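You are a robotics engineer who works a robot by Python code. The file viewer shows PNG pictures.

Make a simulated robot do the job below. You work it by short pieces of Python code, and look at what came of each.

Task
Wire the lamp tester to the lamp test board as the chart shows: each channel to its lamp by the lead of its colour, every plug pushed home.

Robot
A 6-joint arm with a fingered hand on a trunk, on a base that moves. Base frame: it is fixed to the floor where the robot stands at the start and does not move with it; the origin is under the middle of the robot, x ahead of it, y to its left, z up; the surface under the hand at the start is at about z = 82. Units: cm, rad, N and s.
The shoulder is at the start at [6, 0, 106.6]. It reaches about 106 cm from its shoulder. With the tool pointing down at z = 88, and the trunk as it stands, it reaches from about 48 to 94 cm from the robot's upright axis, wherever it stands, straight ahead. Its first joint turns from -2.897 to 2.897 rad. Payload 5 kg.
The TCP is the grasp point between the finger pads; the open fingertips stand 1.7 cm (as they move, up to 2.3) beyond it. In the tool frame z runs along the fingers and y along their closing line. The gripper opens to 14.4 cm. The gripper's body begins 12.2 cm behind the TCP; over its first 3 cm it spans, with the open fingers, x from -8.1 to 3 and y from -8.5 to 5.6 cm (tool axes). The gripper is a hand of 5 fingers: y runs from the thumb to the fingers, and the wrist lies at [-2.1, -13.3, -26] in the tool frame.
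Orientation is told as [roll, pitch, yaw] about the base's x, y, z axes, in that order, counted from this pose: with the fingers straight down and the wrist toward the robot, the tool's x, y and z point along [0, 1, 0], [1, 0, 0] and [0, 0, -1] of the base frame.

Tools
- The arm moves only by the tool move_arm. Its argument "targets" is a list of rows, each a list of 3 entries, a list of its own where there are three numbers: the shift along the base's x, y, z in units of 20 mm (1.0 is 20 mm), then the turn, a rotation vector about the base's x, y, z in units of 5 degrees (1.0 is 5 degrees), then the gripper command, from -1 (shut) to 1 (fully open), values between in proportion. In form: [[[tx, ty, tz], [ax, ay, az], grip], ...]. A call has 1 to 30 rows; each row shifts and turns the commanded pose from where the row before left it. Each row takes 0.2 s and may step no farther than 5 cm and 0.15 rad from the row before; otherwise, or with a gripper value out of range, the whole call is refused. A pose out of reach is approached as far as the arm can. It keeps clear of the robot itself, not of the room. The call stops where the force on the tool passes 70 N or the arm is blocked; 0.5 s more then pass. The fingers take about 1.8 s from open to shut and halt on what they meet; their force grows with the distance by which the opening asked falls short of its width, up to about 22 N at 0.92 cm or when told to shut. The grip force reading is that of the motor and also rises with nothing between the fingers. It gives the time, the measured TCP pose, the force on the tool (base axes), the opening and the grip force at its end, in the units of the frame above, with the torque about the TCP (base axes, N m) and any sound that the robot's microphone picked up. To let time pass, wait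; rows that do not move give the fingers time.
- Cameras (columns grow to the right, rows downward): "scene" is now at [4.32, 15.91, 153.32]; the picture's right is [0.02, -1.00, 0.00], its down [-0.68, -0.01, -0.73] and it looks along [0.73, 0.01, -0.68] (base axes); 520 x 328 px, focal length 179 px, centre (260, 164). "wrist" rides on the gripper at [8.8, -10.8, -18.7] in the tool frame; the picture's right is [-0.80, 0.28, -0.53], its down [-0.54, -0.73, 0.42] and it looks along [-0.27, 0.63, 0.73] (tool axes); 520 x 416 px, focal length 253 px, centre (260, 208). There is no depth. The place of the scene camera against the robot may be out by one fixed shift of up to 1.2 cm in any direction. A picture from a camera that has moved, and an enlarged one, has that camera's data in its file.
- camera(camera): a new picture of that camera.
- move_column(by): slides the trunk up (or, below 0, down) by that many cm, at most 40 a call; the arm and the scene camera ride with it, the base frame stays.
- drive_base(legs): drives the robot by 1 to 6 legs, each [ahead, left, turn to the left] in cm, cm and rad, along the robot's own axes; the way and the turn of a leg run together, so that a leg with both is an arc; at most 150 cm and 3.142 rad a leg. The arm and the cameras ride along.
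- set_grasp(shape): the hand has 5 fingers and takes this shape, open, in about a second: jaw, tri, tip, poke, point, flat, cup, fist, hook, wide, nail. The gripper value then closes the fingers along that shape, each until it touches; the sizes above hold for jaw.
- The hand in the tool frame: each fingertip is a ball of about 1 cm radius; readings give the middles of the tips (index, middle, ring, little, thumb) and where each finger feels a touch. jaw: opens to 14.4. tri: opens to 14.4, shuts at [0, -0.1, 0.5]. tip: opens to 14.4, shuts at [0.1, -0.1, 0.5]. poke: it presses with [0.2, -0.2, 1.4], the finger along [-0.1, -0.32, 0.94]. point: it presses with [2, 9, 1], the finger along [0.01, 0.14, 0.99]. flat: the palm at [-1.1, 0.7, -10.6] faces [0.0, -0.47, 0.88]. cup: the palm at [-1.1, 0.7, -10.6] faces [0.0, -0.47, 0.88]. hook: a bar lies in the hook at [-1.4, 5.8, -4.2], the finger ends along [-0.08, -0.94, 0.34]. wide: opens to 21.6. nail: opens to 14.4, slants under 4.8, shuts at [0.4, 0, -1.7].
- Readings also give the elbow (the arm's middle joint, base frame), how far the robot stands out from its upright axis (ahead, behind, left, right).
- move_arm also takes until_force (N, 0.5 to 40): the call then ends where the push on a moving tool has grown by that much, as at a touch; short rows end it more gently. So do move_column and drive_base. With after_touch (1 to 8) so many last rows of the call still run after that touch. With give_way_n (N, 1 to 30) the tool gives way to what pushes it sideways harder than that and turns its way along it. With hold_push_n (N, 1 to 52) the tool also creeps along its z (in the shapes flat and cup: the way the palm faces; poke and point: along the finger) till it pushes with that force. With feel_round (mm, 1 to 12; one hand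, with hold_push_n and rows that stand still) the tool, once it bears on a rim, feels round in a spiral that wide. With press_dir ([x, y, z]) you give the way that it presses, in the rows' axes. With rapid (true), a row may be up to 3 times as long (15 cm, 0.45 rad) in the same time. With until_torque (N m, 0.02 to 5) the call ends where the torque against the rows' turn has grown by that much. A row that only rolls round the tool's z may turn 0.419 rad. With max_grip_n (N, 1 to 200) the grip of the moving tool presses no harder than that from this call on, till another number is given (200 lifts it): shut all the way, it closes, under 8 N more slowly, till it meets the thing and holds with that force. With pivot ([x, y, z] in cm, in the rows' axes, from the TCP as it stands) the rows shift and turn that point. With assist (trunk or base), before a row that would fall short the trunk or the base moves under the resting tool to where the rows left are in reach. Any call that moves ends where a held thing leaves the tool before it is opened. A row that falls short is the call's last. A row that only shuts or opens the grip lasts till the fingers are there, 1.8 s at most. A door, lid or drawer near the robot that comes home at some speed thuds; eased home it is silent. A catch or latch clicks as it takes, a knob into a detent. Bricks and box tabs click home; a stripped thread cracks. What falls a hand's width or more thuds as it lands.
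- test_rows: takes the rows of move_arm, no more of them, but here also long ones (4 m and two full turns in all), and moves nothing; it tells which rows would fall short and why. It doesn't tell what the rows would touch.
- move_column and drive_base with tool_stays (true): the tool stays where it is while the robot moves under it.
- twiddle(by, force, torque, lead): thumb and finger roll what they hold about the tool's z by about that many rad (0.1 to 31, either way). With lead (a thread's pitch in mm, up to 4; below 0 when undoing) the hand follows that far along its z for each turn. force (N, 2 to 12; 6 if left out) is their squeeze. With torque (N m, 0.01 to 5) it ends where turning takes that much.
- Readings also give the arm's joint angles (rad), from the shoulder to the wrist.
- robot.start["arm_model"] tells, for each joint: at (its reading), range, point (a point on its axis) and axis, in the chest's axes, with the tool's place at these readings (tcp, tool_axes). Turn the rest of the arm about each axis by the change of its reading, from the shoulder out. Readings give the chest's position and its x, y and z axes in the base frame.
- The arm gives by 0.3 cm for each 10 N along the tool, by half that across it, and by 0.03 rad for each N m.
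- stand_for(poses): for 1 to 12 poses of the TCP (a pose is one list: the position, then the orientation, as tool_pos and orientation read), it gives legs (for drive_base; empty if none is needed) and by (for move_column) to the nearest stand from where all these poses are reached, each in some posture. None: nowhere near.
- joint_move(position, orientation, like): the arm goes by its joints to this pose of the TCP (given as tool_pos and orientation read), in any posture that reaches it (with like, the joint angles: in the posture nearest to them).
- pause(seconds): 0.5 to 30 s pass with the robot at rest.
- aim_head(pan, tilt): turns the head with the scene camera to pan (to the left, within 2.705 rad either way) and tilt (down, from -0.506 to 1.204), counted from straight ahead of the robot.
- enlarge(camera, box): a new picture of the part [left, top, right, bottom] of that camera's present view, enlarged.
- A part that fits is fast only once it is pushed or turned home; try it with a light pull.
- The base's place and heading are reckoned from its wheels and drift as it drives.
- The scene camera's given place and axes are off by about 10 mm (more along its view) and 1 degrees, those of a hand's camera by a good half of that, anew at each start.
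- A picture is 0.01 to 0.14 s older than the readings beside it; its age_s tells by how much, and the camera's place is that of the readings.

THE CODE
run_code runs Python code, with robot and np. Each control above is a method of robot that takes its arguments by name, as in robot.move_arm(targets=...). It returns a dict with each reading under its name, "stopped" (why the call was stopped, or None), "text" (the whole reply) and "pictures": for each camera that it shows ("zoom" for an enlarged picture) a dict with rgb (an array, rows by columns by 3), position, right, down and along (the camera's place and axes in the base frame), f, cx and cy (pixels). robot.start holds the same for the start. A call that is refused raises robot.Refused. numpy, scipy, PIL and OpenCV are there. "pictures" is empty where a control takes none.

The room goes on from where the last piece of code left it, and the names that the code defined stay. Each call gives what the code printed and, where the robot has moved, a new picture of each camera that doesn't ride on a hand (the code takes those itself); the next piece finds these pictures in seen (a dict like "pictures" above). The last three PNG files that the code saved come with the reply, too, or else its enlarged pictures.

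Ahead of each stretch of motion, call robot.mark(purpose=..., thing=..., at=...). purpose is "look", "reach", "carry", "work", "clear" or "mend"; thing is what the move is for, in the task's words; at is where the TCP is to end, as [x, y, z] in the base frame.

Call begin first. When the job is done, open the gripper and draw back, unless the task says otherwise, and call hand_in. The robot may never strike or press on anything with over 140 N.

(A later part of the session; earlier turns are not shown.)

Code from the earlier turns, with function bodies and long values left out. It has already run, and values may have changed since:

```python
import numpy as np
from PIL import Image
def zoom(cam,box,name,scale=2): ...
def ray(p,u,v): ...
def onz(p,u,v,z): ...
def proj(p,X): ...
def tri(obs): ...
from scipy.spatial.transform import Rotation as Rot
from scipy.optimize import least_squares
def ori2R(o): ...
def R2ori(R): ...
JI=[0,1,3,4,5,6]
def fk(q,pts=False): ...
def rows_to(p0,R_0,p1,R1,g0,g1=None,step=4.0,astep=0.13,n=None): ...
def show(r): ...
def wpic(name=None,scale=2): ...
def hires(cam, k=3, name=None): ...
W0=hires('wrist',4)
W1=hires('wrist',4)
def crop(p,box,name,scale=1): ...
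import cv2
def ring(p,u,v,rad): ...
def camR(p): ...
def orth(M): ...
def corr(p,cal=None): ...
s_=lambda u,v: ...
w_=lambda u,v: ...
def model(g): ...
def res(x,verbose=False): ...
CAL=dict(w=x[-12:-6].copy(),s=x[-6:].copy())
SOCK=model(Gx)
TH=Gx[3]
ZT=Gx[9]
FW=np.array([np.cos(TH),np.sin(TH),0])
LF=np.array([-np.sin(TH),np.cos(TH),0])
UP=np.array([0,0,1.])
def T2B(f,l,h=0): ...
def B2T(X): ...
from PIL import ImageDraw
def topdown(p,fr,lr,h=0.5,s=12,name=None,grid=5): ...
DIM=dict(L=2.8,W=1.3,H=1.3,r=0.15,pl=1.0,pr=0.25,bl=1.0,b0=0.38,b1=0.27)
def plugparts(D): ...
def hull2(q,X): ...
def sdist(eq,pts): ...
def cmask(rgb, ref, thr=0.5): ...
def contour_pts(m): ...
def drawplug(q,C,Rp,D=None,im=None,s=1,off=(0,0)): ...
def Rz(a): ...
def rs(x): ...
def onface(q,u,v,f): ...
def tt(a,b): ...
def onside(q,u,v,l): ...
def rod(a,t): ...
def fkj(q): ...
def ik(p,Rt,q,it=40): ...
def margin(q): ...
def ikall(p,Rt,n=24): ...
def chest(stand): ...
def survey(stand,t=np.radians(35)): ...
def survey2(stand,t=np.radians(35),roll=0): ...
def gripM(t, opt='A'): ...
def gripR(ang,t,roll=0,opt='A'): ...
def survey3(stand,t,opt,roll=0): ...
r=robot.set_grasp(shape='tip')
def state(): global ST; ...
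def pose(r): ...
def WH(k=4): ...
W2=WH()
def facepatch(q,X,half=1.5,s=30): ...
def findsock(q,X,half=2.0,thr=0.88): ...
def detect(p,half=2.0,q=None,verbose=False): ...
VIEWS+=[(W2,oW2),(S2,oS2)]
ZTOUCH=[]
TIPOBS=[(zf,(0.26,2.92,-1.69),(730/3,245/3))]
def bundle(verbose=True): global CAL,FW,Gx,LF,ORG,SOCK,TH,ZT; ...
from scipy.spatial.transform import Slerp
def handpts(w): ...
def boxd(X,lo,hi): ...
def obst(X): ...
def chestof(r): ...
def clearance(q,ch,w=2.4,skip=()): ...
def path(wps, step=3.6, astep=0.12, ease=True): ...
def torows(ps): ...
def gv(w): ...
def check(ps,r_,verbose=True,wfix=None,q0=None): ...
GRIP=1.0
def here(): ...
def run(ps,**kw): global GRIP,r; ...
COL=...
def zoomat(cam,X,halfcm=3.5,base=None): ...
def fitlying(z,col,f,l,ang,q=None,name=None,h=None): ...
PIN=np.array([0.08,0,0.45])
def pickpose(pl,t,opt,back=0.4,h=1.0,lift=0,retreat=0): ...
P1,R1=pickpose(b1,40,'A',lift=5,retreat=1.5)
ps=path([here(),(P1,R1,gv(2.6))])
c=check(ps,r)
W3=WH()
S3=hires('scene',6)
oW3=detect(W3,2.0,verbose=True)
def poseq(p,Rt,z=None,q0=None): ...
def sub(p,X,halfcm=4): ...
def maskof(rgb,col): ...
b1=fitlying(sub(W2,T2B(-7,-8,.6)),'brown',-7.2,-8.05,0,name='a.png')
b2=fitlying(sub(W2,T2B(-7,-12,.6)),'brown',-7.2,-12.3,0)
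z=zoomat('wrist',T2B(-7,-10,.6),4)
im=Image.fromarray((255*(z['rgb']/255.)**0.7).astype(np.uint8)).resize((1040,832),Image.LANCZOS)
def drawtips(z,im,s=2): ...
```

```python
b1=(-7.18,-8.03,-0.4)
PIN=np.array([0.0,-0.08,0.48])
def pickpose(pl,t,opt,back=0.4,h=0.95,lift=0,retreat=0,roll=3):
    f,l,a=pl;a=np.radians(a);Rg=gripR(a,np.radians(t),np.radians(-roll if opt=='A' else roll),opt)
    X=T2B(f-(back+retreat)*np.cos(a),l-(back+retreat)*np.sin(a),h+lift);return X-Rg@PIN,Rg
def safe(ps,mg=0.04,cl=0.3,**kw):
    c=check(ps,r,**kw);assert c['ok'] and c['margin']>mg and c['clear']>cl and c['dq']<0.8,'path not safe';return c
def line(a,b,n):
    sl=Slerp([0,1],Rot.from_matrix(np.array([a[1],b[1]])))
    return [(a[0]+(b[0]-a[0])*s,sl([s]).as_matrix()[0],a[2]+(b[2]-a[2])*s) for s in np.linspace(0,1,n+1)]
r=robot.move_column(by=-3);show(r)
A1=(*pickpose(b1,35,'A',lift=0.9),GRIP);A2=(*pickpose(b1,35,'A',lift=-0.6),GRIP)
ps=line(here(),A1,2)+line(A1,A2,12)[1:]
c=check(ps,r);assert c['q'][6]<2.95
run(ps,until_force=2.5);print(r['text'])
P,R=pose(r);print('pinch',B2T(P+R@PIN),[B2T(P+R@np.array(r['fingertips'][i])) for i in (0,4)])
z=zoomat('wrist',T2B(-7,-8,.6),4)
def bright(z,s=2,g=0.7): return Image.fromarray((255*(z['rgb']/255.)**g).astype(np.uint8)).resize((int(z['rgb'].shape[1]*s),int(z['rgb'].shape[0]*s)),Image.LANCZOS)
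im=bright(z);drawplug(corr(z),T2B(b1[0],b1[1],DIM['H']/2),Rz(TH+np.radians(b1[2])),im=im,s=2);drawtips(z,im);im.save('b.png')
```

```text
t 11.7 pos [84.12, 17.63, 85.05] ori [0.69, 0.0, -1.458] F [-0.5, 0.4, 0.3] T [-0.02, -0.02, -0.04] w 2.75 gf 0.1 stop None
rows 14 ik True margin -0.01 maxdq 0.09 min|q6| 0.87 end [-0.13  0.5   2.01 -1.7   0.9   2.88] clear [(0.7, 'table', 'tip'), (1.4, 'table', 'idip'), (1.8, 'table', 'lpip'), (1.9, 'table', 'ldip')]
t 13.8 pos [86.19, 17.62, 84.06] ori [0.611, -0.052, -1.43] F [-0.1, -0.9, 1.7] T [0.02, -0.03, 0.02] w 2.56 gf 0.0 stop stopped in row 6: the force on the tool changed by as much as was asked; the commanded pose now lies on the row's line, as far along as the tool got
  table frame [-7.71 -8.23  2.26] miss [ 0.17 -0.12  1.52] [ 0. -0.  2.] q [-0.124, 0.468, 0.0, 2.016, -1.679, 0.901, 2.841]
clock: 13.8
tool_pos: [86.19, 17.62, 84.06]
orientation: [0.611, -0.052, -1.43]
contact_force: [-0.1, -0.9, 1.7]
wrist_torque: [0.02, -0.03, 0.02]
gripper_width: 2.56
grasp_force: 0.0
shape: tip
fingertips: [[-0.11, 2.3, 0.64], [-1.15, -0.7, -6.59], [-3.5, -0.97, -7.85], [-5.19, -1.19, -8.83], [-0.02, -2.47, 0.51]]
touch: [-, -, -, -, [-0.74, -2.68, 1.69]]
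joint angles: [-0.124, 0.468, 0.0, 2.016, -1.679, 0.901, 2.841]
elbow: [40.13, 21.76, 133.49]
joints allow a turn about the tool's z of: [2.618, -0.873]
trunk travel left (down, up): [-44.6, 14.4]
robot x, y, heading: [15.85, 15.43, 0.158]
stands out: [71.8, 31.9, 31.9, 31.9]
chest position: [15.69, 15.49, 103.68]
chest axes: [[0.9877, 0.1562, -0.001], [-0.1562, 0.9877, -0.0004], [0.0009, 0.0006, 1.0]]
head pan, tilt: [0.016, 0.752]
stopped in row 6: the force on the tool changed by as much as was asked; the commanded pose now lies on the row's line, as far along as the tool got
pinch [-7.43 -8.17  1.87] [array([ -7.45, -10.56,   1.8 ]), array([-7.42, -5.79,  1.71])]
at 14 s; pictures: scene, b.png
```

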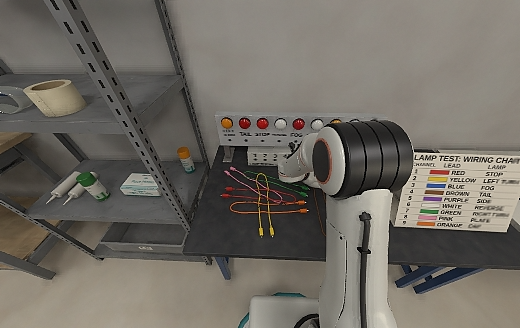

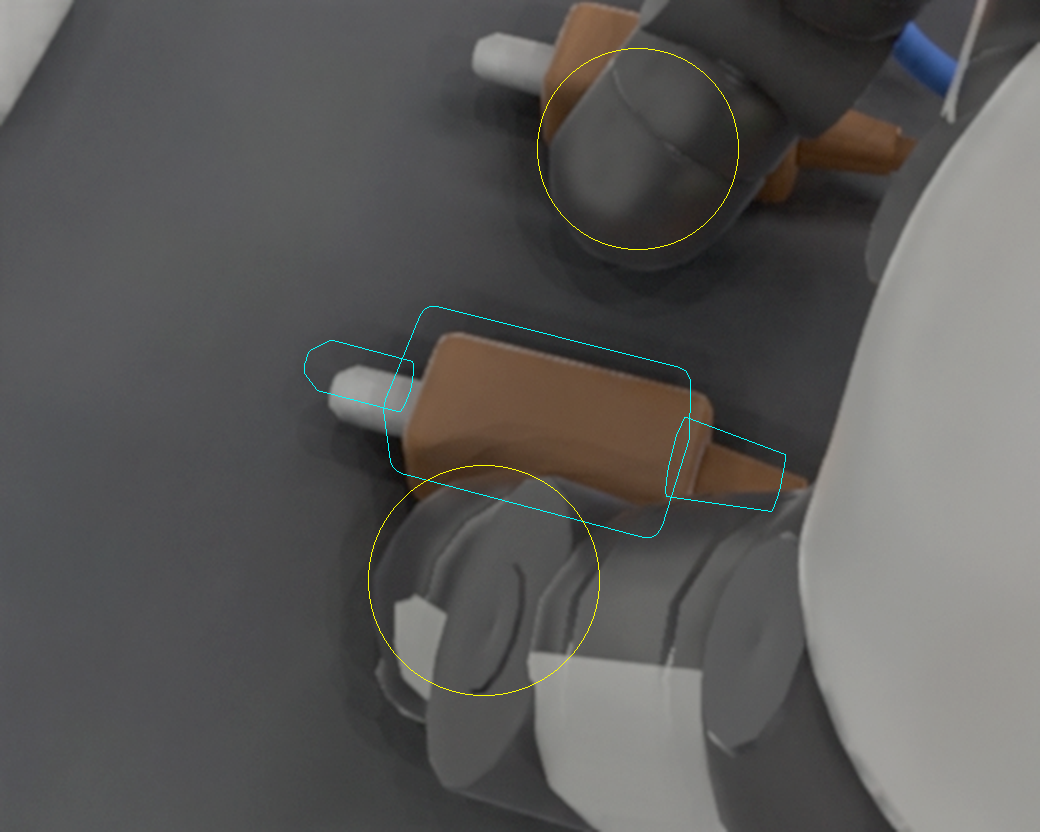

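```python
print('touch',B2T(P+R@np.array([-0.74,-2.68,1.69])))
W4=WH();W4['stand']=1
oW4=detect(W4,2.0,verbose=True)
print(R.T@(W4['position']-P),R.T@(W3['position']-W3['tool'][0]),W3['tool'][1].T@(W3['position']-W3['tool'][0]))
for W in (W0,W1,W2,W3,W4):
    P_,R_=W['tool'];print(R_.T@(W['position']-P_),1000*Rot.from_matrix((R_.T@orth(camR(W)))@(W0['tool'][1].T@orth(camR(W0))).T).as_rotvec())
for W in (W2,W3,W4):
    o,Rc=chestof(r)
    if W is not W4: o[2]=106.5
    p_,R_=fk(W['q']);print('fk vs reading',o+Rc@p_-W['tool'][0],1000*Rot.from_matrix(Rc@R_@W['tool'][1].T).as_rotvec())
fitlying(z,'brown',*b1);fitlying(z,'brown',*b2)
Image.fromarray(W4['rgb']).resize((1560,1248),Image.LANCZOS).save('a.png')
```

```text
touch [-7.33 -5.65  0.32]
5 [-0.03 -0.5 ] 0.96; 6 [-0.13 -0.52] 0.97; 7 [-0.25 -0.54] 0.97; 8 [-0.37 -0.55] 0.97; 9 [-0.48 -0.57] 0.98; PLATE [-0.12 -0.29] 0.94; SIDE [-0.3 -0.3] 0.96; DAY [-0.45 -0.32] 0.97; RIGHT [-0.6  -0.34] 0.96; 
[  8.5  -10.94 -18.72] [  7.88  -9.74 -19.66] [  8.82 -10.7  -18.74]
[  8.73 -10.64 -18.6 ] [0. 0. 0.]
[  8.75 -10.66 -18.72] [-1.73  1.42  0.15]
[  8.63 -10.71 -18.76] [ 0.7   1.14 -0.87]
[  8.82 -10.7  -18.74] [-2.35  2.33 -0.  ]
[  8.5  -10.94 -18.72] [-2.04  0.45  1.65]
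fk vs reading [-0.02 -0.17  0.02] [ 3.55  1.89 -0.17]
fk vs reading [-0.2  -0.2  -0.06] [-0.54  0.64  1.24]
fk vs reading [-0.3   0.02 -0.04] [ 0.44 -0.05  1.08]
brown at [-7.45 -7.81] angle -0.1 rms 0.013 n 197
brown at [ -7.46 -12.14] angle 0.4 rms 0.027 n 102
at 14 s; pictures: a.png
```

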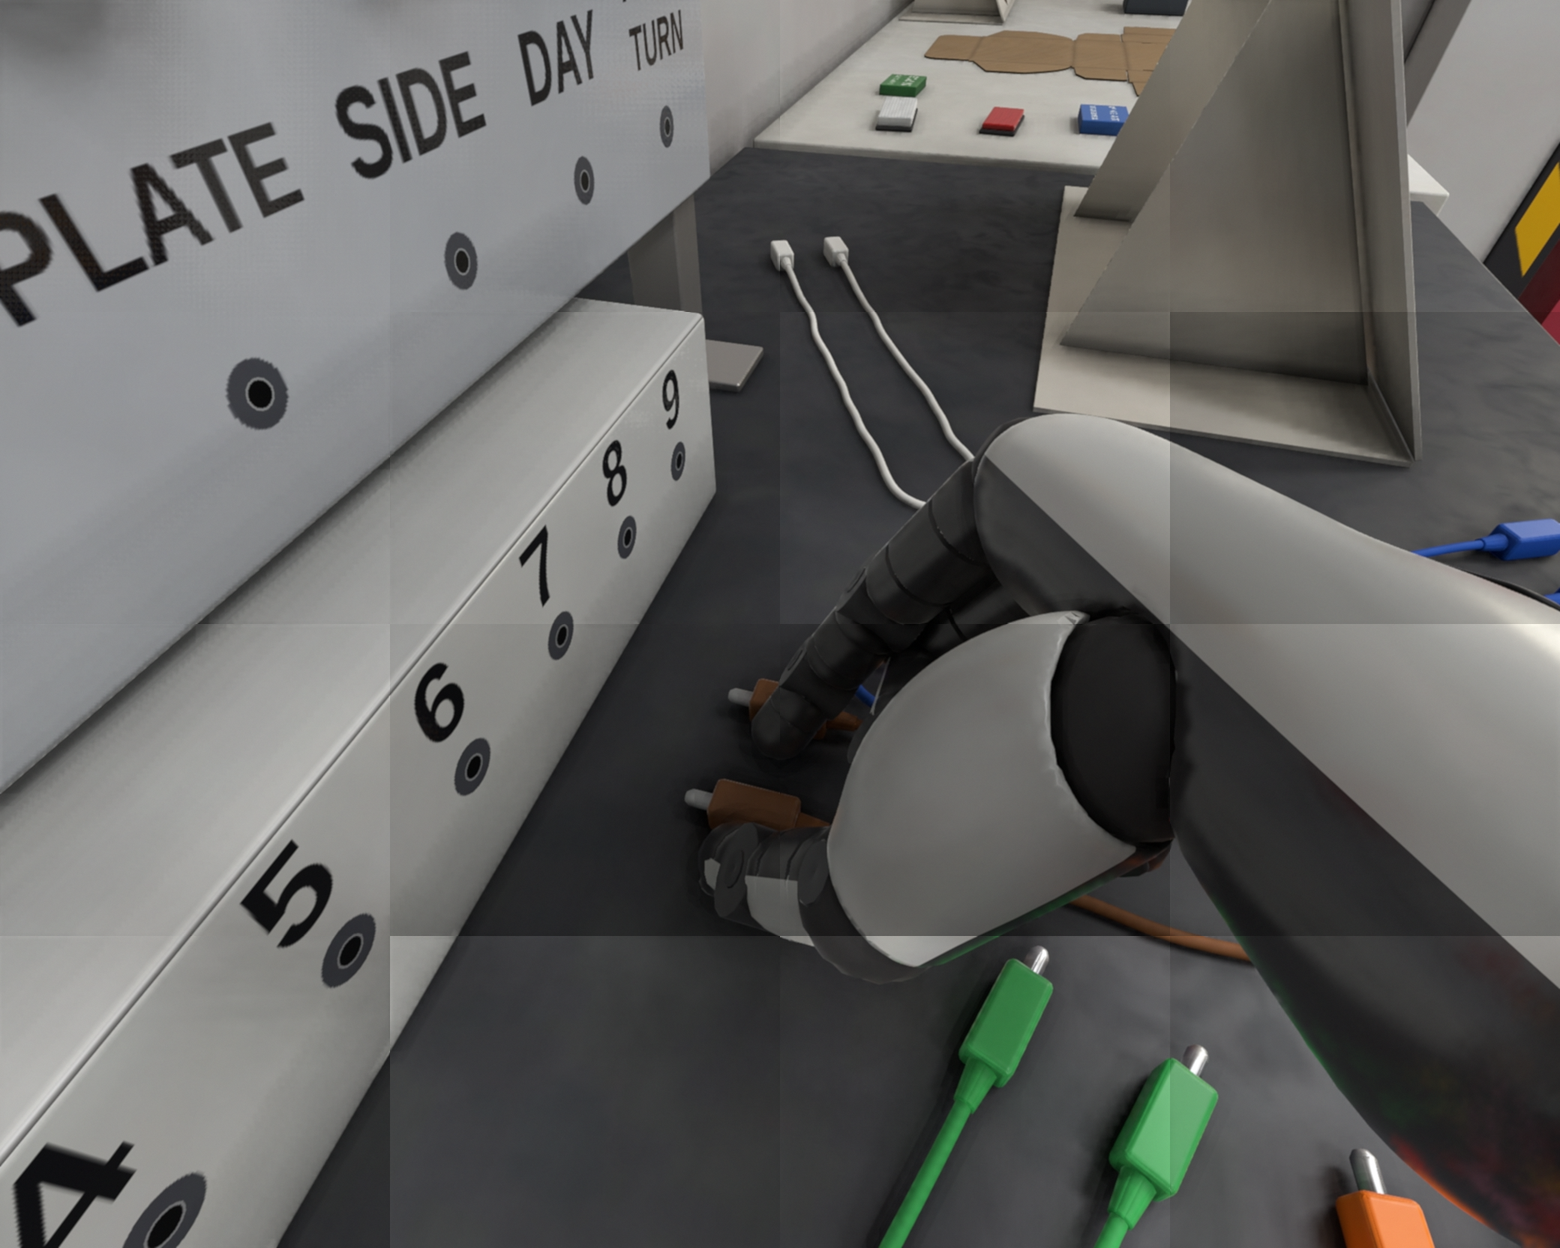

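```python
Ws=[W0,W1,W2,W3,W4]
MP=np.mean([W['tool'][1].T@(W['position']-W['tool'][0]) for W in Ws]+[np.array([8.8,-10.8,-18.7])]*3,0)
MR=orth(np.mean([W['tool'][1].T@orth(camR(W)) for W in Ws],0))
def besttool(p):
    if 'true' in p: return p['true']
    P,R=p['tool'];Rc=orth(camR(p))@MR.T;Rm=orth(R+Rc)
    return (P+np.array(p['position'])-Rm@MP)/2,Rm
def corr(p,cal=None):
    cal=CAL if cal is None else cal;q=dict(p)
    if 'tool' in p:
        P,R=besttool(p);C=R@MR;pos=P+R@MP;c=cal['w']
    else: C=orth(camR(p));pos=np.array(p['position']);c=cal['s']
    q['position']=pos+C@c[:3];q['right'],q['down'],q['along']=(C@Rot.from_rotvec(c[3:]).as_matrix()).T
    return q
ZTOUCH.append(ZT+0.32)
VIEWS.append((W4,oW4));TIPOBS[:]=[]
bundle()
for W in (W3,W4): detect(W,verbose=True)
def pnp(W,verbose=True,half=2.0):
    # true tool pose from the sockets in view, with the readings as a prior
    W.pop('true',None);P,R=besttool(W);o=detect(W,half)
    if len(o)<2:
        print('pnp: only',len(o),'sockets');return P,R
    X=np.array([SOCK[k] for k in o]);uv=np.array(list(o.values()));sg=0.5*W['f']/1010
    def mk(x): return P+x[:3],Rot.from_rotvec(x[3:]).as_matrix()@R
    def f(x): return np.r_[((proj(corr(dict(W,true=mk(x))),X)-uv)/sg).ravel(),x[:3]/0.12,x[3:]/0.002]
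    so=least_squares(f,np.zeros(6),x_scale=[1,1,1,.02,.02,.02],loss='soft_l1',f_scale=2);W['true']=mk(so.x)
    if verbose: print('pnp',len(o),'sockets; shift',np.array([so.x[:3]@FW,so.x[:3]@LF,so.x[2]]),'rot',(so.x[3:]*1000).round(1),'rms %.2f'%np.std(so.fun[:-6]),'sd',np.sqrt(np.diag(np.linalg.inv(so.jac.T@so.jac)))[:3])
    return W['true']
Pt,Rt=pnp(W4);z['true']=W4['true']
b1=fitlying(z,'brown',-7.4,-8,0);print('pinch',B2T(Pt+Rt@PIN),[B2T(Pt+Rt@np.array(r['fingertips'][i])) for i in (0,4)])
def drawtips(z,im,s=2):
    d=ImageDraw.Draw(im);q=corr(z);P,R=besttool(z)
    for t in (r['fingertips'][0],r['fingertips'][4]):
        X=P+R@np.array(t);u,v=proj(q,X)*s;rr=s*q['f']/((X-q['position'])@q['along'])
        d.ellipse([u-rr,v-rr,u+rr,v+rr],outline=(255,255,0))
im=bright(z);drawplug(corr(z),T2B(b1[0],b1[1],DIM['H']/2),Rz(TH+np.radians(b1[2])),im=im,s=2);drawtips(z,im);im.save('b.png')
```

```text
cost 21.9 n 302
{'x0': (92.491, 0.143), 'y0': (27.049, 0.119), 'z0': (86.351, 0.17), 'th': (0.146, 0.003), 'pt': (5.199, 0.013), 'dx': (4.983, 0.028), 'dy': (0.0, 0.011), 'dz': (8.72, 0.031), 'pl': (8.6, 0.022), 'zt': (82.087, 0.142)}
w [ 0.16  0.05 -0.51] [5.45 4.95 1.28] s [ 0.69 -0.89  1.92] [  2.98 -17.18  -6.05] drift {0: array([0.3 , 0.34, 0.  ])} max view dev 0.68
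5 [0.03 0.09] 0.95; 6 [0.03 0.08] 0.98; 7 [0.04 0.08] 0.98; 8 [0.06 0.08] 0.98; 9 [0.09 0.08] 0.98; PLATE [0.05 0.06] 0.96; SIDE [0.02 0.05] 0.97; DAY [0.03 0.05] 0.97; RIGHT [0.06 0.05] 0.98; 
5 [-0.04 -0.06] 0.97; 6 [-0.06 -0.07] 0.97; 7 [-0.07 -0.08] 0.97; 8 [-0.09 -0.08] 0.98; 9 [-0.09 -0.08] 0.98; PLATE [-0.04 -0.04] 0.95; SIDE [-0.1  -0.05] 0.96; DAY [-0.12 -0.05] 0.98; RIGHT [-0.13 -0.06] 0.97; 
pnp 9 sockets; shift [0.03 0.03 0.03] rot [-0.2 -0.2  0.6] rms 0.58 sd [0.01 0.01 0.02]
brown at [-7.19 -7.97] angle 0.0 rms 0.017 n 198
pinch [-7.41 -8.24  1.54] [array([ -7.42, -10.62,   1.47]), array([-7.39, -5.85,  1.38])]
at 14 s; pictures: b.png
```

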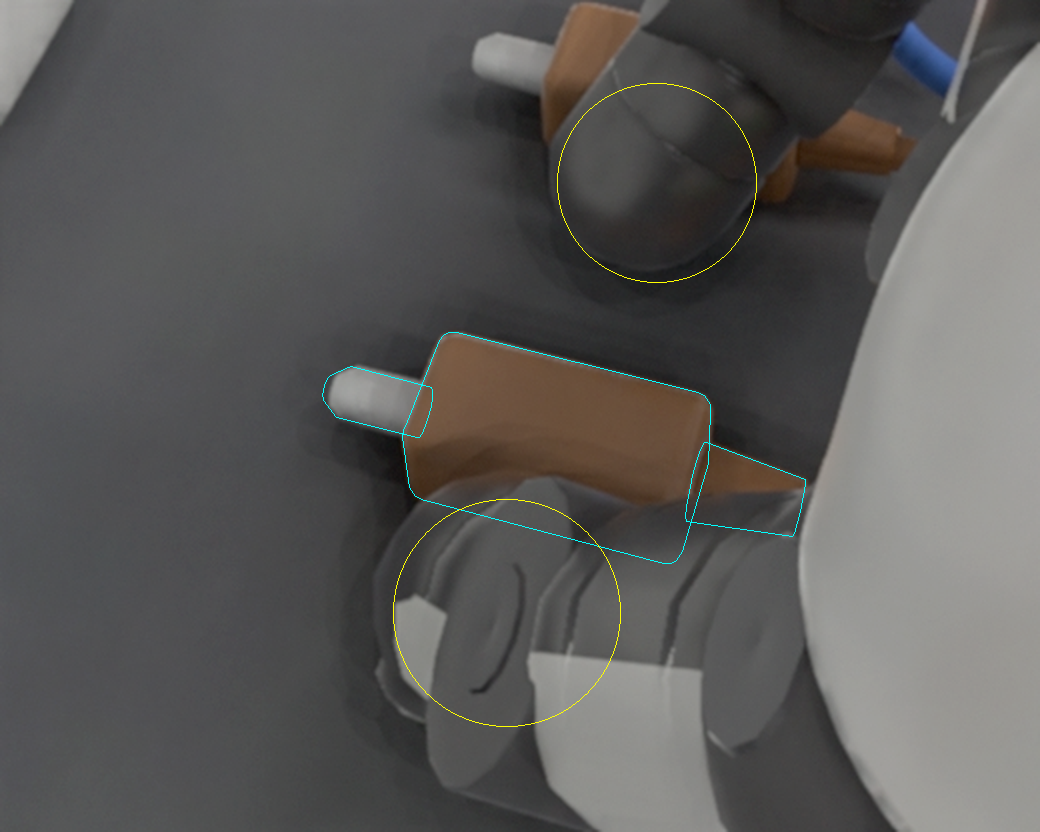

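```python
def rel(d=(0,0,0),rv=(0,0,0),g=None,n=1):
    # d in the table frame (forward,left,up) cm; rv in the table frame, rad
    M=np.array([FW,LF,UP]).T;g=GRIP if g is None else g
    return [[(M@np.array(d,float)/2/n).tolist(),(M@np.array(rv,float)/np.radians(5)/n).tolist(),float(g)]]*n
def go(rows,**kw):
    global r,GRIP
    r=robot.move_arm(targets=rows,**kw);GRIP=rows[-1][2];show(r)
    P,R=pose(r);print('  pinch',B2T(P+R@PIN),'tips',r['fingertips'][0],r['fingertips'][4],'touch',r.get('touch'),[l for l in r['text'].split('\n') if 'sound' in l or 'mean' in l or 'heard' in l])
    return r
go(rel((-0.1,0.22,0),g=GRIP)+rel(g=-1,n=2),max_grip_n=10)
print(r['text'])
z=zoomat('wrist',T2B(-7,-8,.6),3);im=bright(z);drawtips(z,im);im.save('b.png')
```

```text
t 16.3 pos [85.92, 17.96, 83.94] ori [0.611, -0.054, -1.429] F [0.1, 1.0, 0.2] T [0.02, 0.0, 0.01] w 0.95 gf 4.6 stop None
  pinch [-7.55 -7.98  1.46] tips [0.09, 1.52, 0.6] [0.06, -1.5, 0.39] touch [[0.09, 0.69, 0.82], None, None, None, [-0.15, -0.6, 0.65]] ['mean force: [-0.15, -0.01, 0.16]']
clock: 16.3
tool_pos: [85.92, 17.96, 83.94]
orientation: [0.611, -0.054, -1.429]
contact_force: [0.1, 1.0, 0.2]
mean force: [-0.15, -0.01, 0.16]
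wrist_torque: [0.02, 0.0, 0.01]
gripper_width: 0.95
grasp_force: 4.6
shape: tip
fingertips: [[0.09, 1.52, 0.6], [-1.14, -0.4, -7.94], [-3.56, -0.77, -8.93], [-5.22, -0.85, -9.74], [0.06, -1.5, 0.39]]
touch: [[0.09, 0.69, 0.82], -, -, -, [-0.15, -0.6, 0.65]]
joint angles: [-0.129, 0.466, 0.0, 2.018, -1.677, 0.906, 2.84]
elbow: [40.09, 21.7, 133.73]
joints allow a turn about the tool's z of: [2.618, -0.873]
trunk travel left (down, up): [-44.6, 14.4]
robot x, y, heading: [15.85, 15.43, 0.158]
stands out: [71.7, 31.9, 31.9, 31.9]
chest position: [15.7, 15.49, 103.68]
chest axes: [[0.9877, 0.1563, -0.0011], [-0.1563, 0.9877, -0.0005], [0.001, 0.0006, 1.0]]
head pan, tilt: [0.016, 0.752]
at 16 s; pictures: scene, b.png
```

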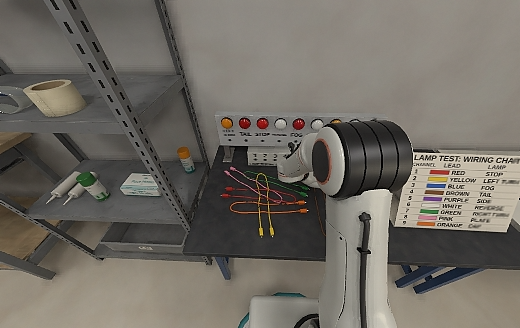

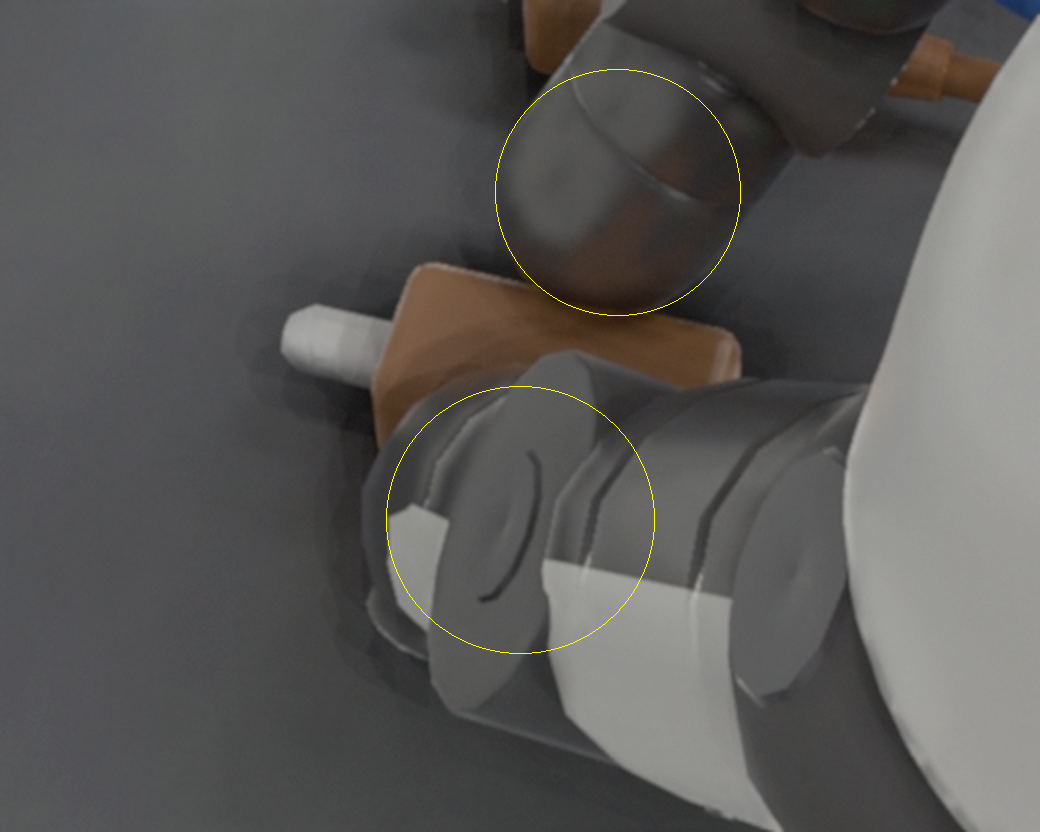

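```python
robot.mark(purpose='carry',thing='plug of the brown lead to channel 4',at=(SOCK[4]-FW*2).tolist())
go(rel(g=-1,n=3),max_grip_n=200)
go(rel((0,0,1.6),n=2)+rel((0,0,1.6),n=1))
z=zoomat('wrist',pose(r)[0],3);im=bright(z);drawtips(z,im);im.save('b.png')
```

```text
t 17.4 pos [85.94, 17.9, 84.26] ori [0.614, -0.053, -1.428] F [1.2, -0.4, 3.7] T [-0.04, -0.05, -0.02] w 0.96 gf 10.4 stop None
  pinch [-7.54 -8.04  1.78] tips [0.18, 0.94, 0.38] [0.08, -1.04, 0.25] touch [[-0.14, 0.64, 0.86], None, None, None, [-0.16, -0.11, 0.6]] ['mean force: [0.09, -0.22, 0.81]']
t 18.5 pos [85.88, 17.98, 87.24] ori [0.608, -0.054, -1.429] F [-0.2, 0.0, 0.4] T [0.0, -0.02, -0.01] w 0.44 gf 9.6 stop None
  pinch [-7.59 -7.95  4.76] tips [0.27, 0.93, 0.46] [0.03, -0.84, 0.38] touch [[-0.2, 0.75, 1.41], None, None, None, [-0.13, -0.09, 0.81]] []
at 19 s; pictures: scene, b.png
```

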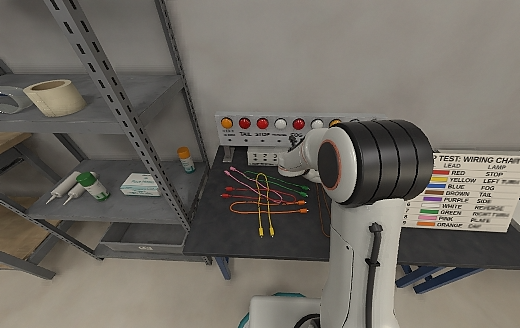

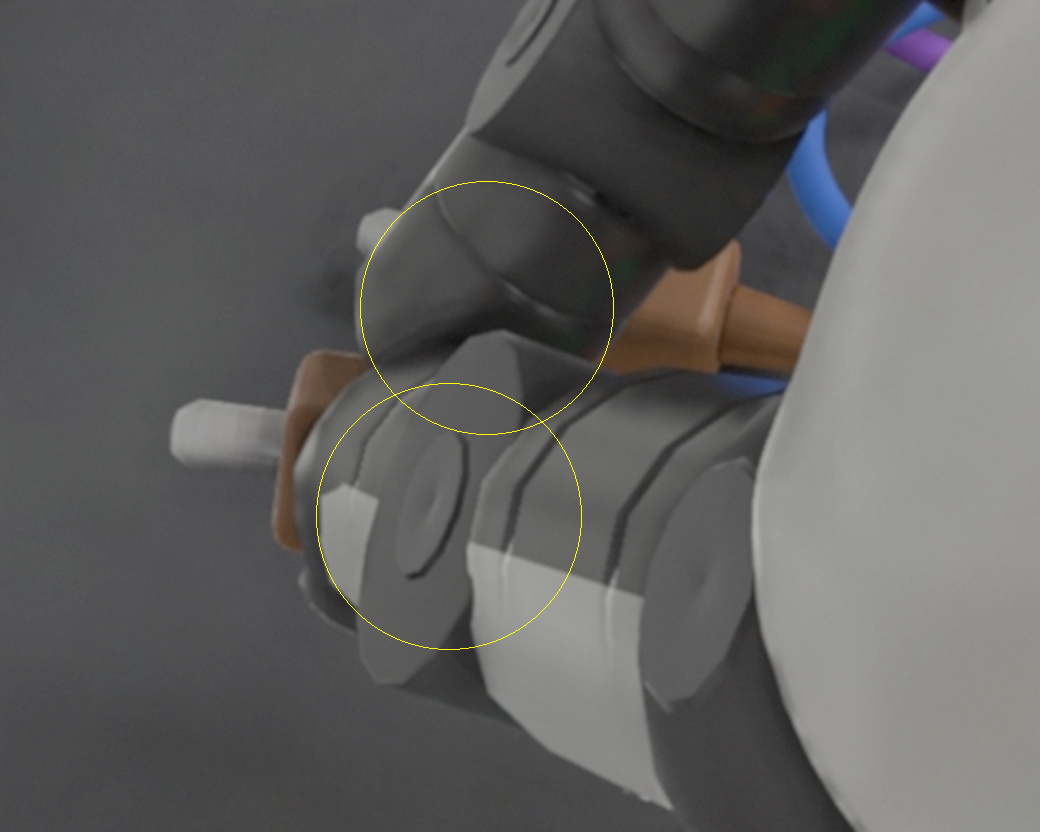

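```python
robot.mark(purpose='mend',thing='plug of the brown lead',at=pickpose(b1,25,'A')[0].tolist())
go(rel((0,0,-2.0),n=2)+rel((0,0,-0.7),n=4),until_force=2.5)
go(rel(g=gv(2.4),n=2)+rel((-0.5,0,3.0),g=gv(3.5),n=2))
r=robot.set_grasp(shape='nail');GRIP=1.0;show(r)
W=WH();pnp(W)
Image.fromarray(W['rgb']).resize((1560,1248),Image.LANCZOS).save('a.png')
z=zoomat('wrist',T2B(-7.2,-8,.6),3);z['true']=W['true']
b1=fitlying(z,'brown',-7.2,-8,0,name='b.png')
```

```text
t 20.7 pos [85.96, 17.89, 84.53] ori [0.611, -0.055, -1.43] F [0.3, 0.6, 0.3] T [0.0, -0.05, -0.02] w 0.17 gf 9.6 stop None
  pinch [-7.52 -8.05  2.05] tips [0.28, 0.82, 0.41] [0.03, -0.84, 0.38] touch [[-0.23, 0.7, 1.42], None, None, None, [0.01, -0.07, 0.79]] []
t 23.2 pos [85.35, 17.92, 87.43] ori [0.611, -0.055, -1.43] F [-0.8, -0.3, -0.3] T [0.02, 0.0, -0.02] w 3.52 gf 0.1 stop None
  pinch [-8.12 -7.93  4.95] tips [0.01, 2.74, 0.54] [0.04, -2.88, 0.46] touch None []
t 24.1 pos [85.38, 17.92, 87.42] ori [0.611, -0.055, -1.43] F [0.2, -0.5, 0.0] T [0.02, 0.0, 0.02] w 13.64 gf 0.0 stop None
pnp 9 sockets; shift [ 0.15 -0.08  0.07] rot [ 0.6 -0.7 -0.5] rms 0.48 sd [0.01 0.01 0.02]
brown at [-7.11 -8.31] angle 6.2 rms 0.007 n 361
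at 30 s; pictures: scene, a.png, b.png
```

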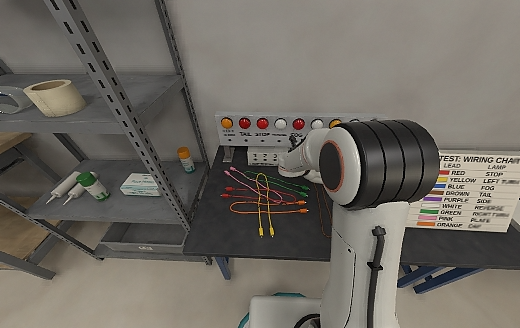

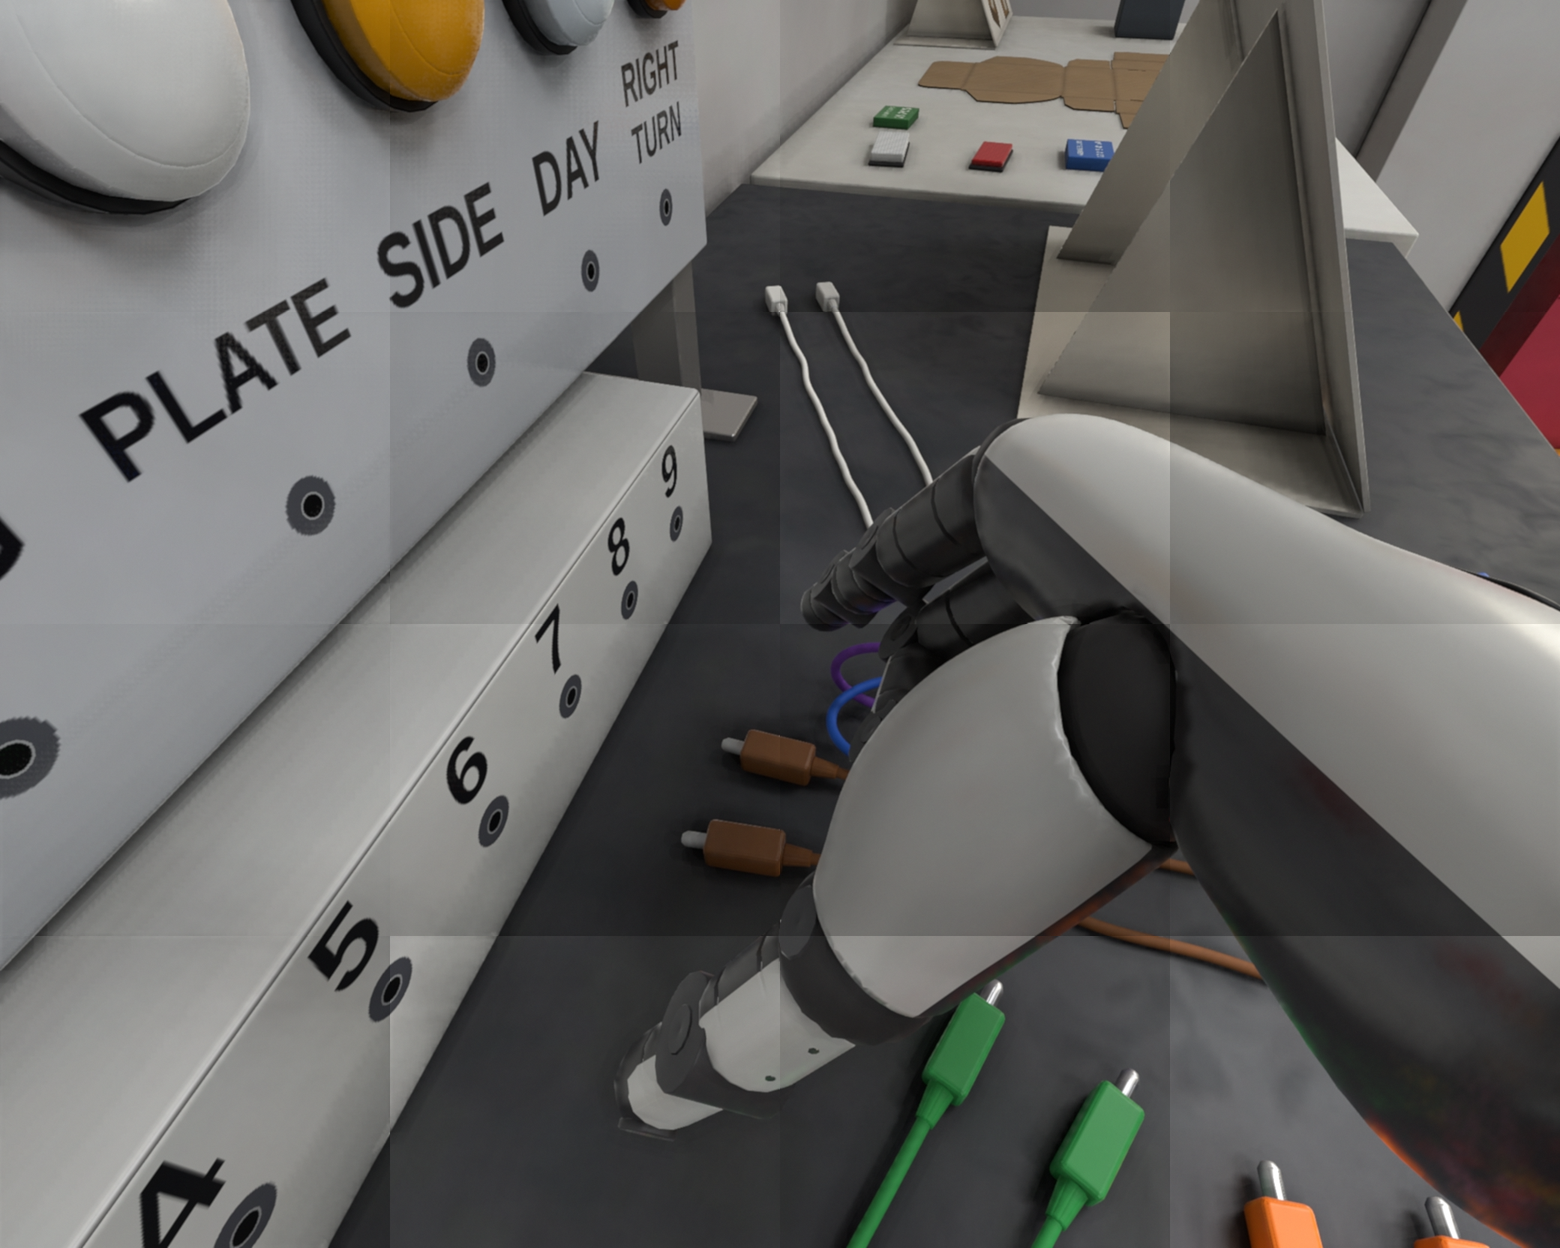

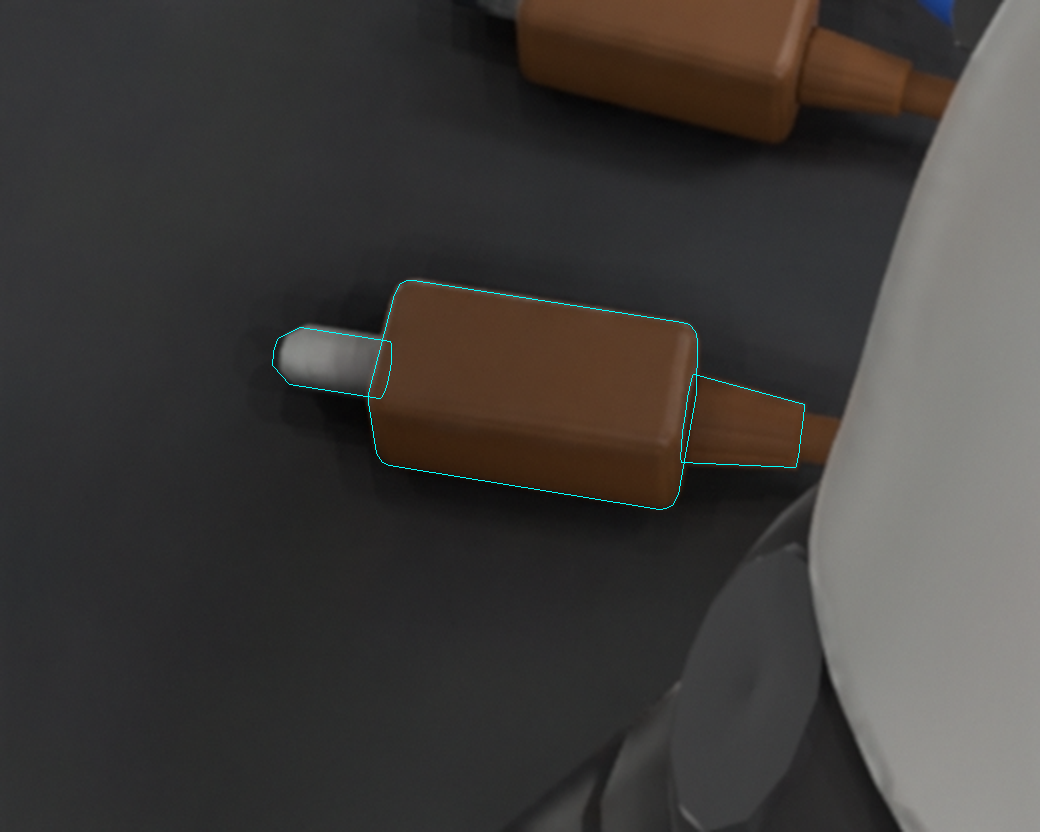

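```python
DIM['pl']=0.95
def handpts(w):
    a=w/2
    return dict(itip=(0.3,a+.9,-1.7,0.9),idip=(0.4,a+2.6,-3.4,1),ipip=(0.5,a+4.8,-6,1.1),imcp=(0.5,5,-9.5,1.5),ttip=(0.2,-a-.9,-1.75,.95),tip=(0,-a-3.8,-2.3,1.3),tmcp=(-.3,-6,-6.5,1.5),tb=(-0.5,-5.5,-10,2.4),tb2=(-.5,-5,-14,2.8),
      mdip=(-1.3,0,-4.6,1.1),mpip=(-1.5,2.5,-5,1.1),rdip=(-3.5,0,-5.3,1),rpip=(-3.9,2.5,-5.5,1.1),ldip=(-5.2,-.3,-6.3,1),lpip=(-6.2,2,-6.8,1.1),pe=(-6.4,2,-11,1.8),pe2=(-6,-3,-14,2.2),pb=(-2,1,-14,3.5),
      cam=(8.8,-10.8,-19.3,2.2),camarm=(4.5,-10,-20,1.8),fl=(-2.1,-7,-18,5),fl2=(-2.1,-10,-22,5.5))
TIPSKIP={('table','itip'),('table','ttip'),('table','tip')}
PIN=np.array([0.3,-0.08,-1.7])
def err():
    # true pose minus reading, from the last wrist picture
    return W['true'][0]-pose(r)[0]
def here():
    if 'true' in W and np.allclose(W['tool'][0],pose(r)[0]): return (*W['true'],GRIP)
    return (*pose(r),GRIP)
A1=(*pickpose(b1,25,'A',lift=2.2,roll=0),gv(2.6))
ps=line(here(),A1,9);safe(ps,wfix=2.6)
run(ps+[ps[-1]]*2);print(r['fingertips'])
W=WH();pnp(W)
z=zoomat('wrist',T2B(-7.2,-8,1.5),4);z['true']=W['true']
im=bright(z);drawplug(corr(z),T2B(b1[0],b1[1],DIM['H']/2),Rz(TH+np.radians(b1[2])),im=im,s=2);drawtips(z,im);im.save('b.png')
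P,R=W['true'];print([B2T(P+R@np.array(r['fingertips'][i])) for i in (0,4)])
```

```text
rows 9 ik True margin 0.27 maxdq 0.04 min|q6| 0.80 end [-0.06  0.47  1.92 -1.4   0.8   2.42] clear [(3.7, 'table', 'idip'), (3.7, 'table', 'rpip'), (3.8, 'table', 'rdip'), (3.9, 'table', 'lpip')]
t 34.6 pos [86.68, 17.65, 83.58] ori [0.439, -0.004, -1.319] F [0.5, -0.6, 1.3] T [-0.03, 0.04, -0.02] w 2.74 gf 0.1 stop None
  table frame [-7.12 -8.45  1.49] miss [-0.05 -0.08  0.01] [-3. -4. -2.] q [-0.065, 0.464, 0.0, 1.929, -1.414, 0.799, 2.433]
[[0.47, 2.07, -1.76], [-1.36, -0.64, -6.8], [-3.55, -1.07, -7.94], [-5.08, -1.22, -8.79], [0.34, -2.67, -1.81]]
pnp 8 sockets; shift [ 0.05 -0.03  0.09] rot [ 1.6 -0.6  0.5] rms 0.67 sd [0.01 0.01 0.02]
[array([ -7.12, -10.49,   3.33]), array([-7.76, -5.79,  3.31])]
at 35 s; pictures: scene, b.png
```

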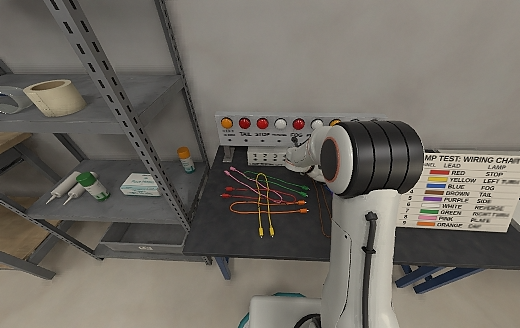

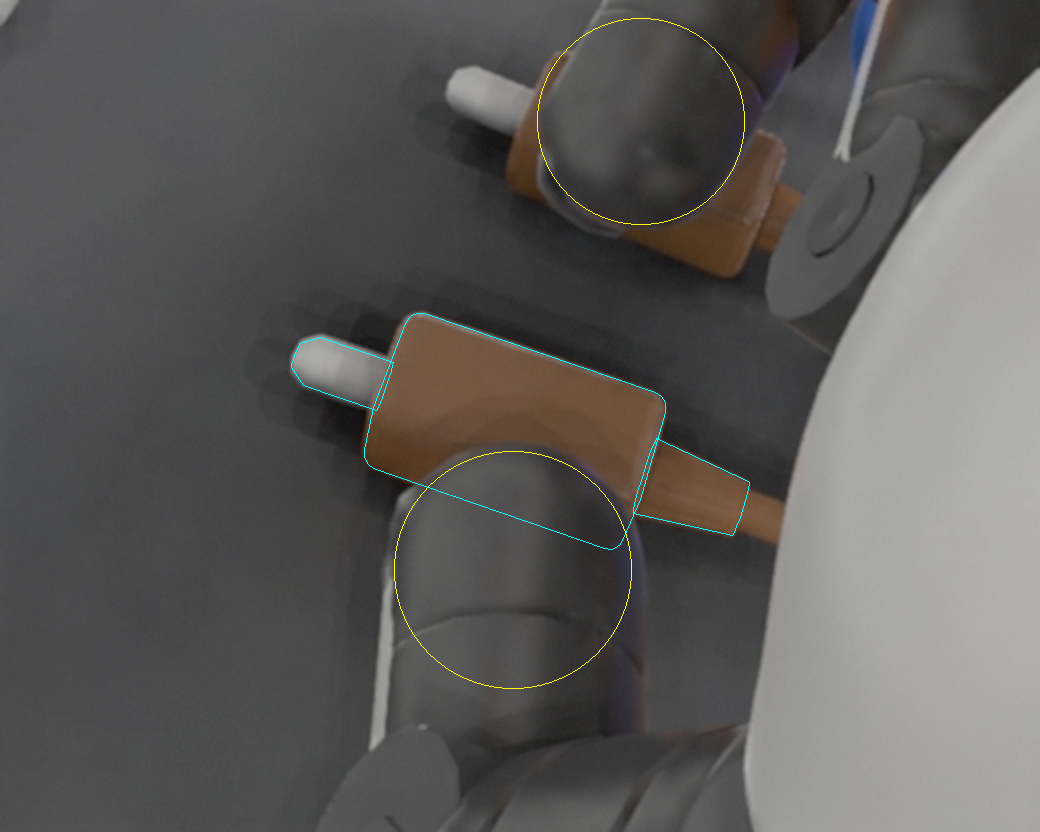

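```python
go(rel((0,0,-1.4),g=gv(2.1),n=3)+rel((0,0,-1.2),g=gv(2.1),n=8),until_force=2.5)
P,R=pose(r);print([B2T(P+R@np.array(t)) for t in r['touch'] if t])
z=zoomat('wrist',T2B(-7.2,-8,1.0),3);im=bright(z);drawtips(z,im);im.save('a.png')
go(rel(g=-1,n=4),max_grip_n=6,hold_push_n=2,press_dir=[0,0,-1])
P,R=pose(r);print([B2T(P+R@np.array(t)) for t in r['touch'] if t])
z=zoomat('wrist',T2B(-7.2,-8,1.0),3);im=bright(z);drawtips(z,im);im.save('b.png')
```

```text
t 36.0 pos [86.69, 17.94, 82.38] ori [0.44, -0.003, -1.316] F [-0.5, 0.9, 1.3] T [-0.07, 0.01, -0.03] w 2.12 gf 0.0 stop stopped in row 4: the force on the tool changed by as much as was asked; the commanded pose now lies on the row's line, as far along as the tool got
  pinch [-7.53 -8.13  1.96] tips [0.46, 2.14, -1.57] [0.27, -2.19, -1.81] touch [[-0.01, 3.02, -1.0], None, None, None, None] []
[array([ -7.17, -11.21,   1.2 ])]
t 38.3 pos [86.61, 17.71, 82.32] ori [0.44, -0.001, -1.316] F [-0.1, -0.7, 2.4] T [0.02, 0.05, 0.01] w 0.51 gf 6.2 stop None
  pinch [-7.64 -8.35  1.9 ] tips [0.52, 1.17, -1.48] [0.33, -1.62, -1.79] touch [[-0.12, 0.56, -0.68], None, None, None, [-0.17, -0.77, -0.68]] ['mean force: [0.12, -0.76, 2.72]']
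[array([-7.51, -8.98,  0.8 ]), array([-7.7 , -7.66,  0.78])]
at 38 s; pictures: scene, a.png, b.png
```

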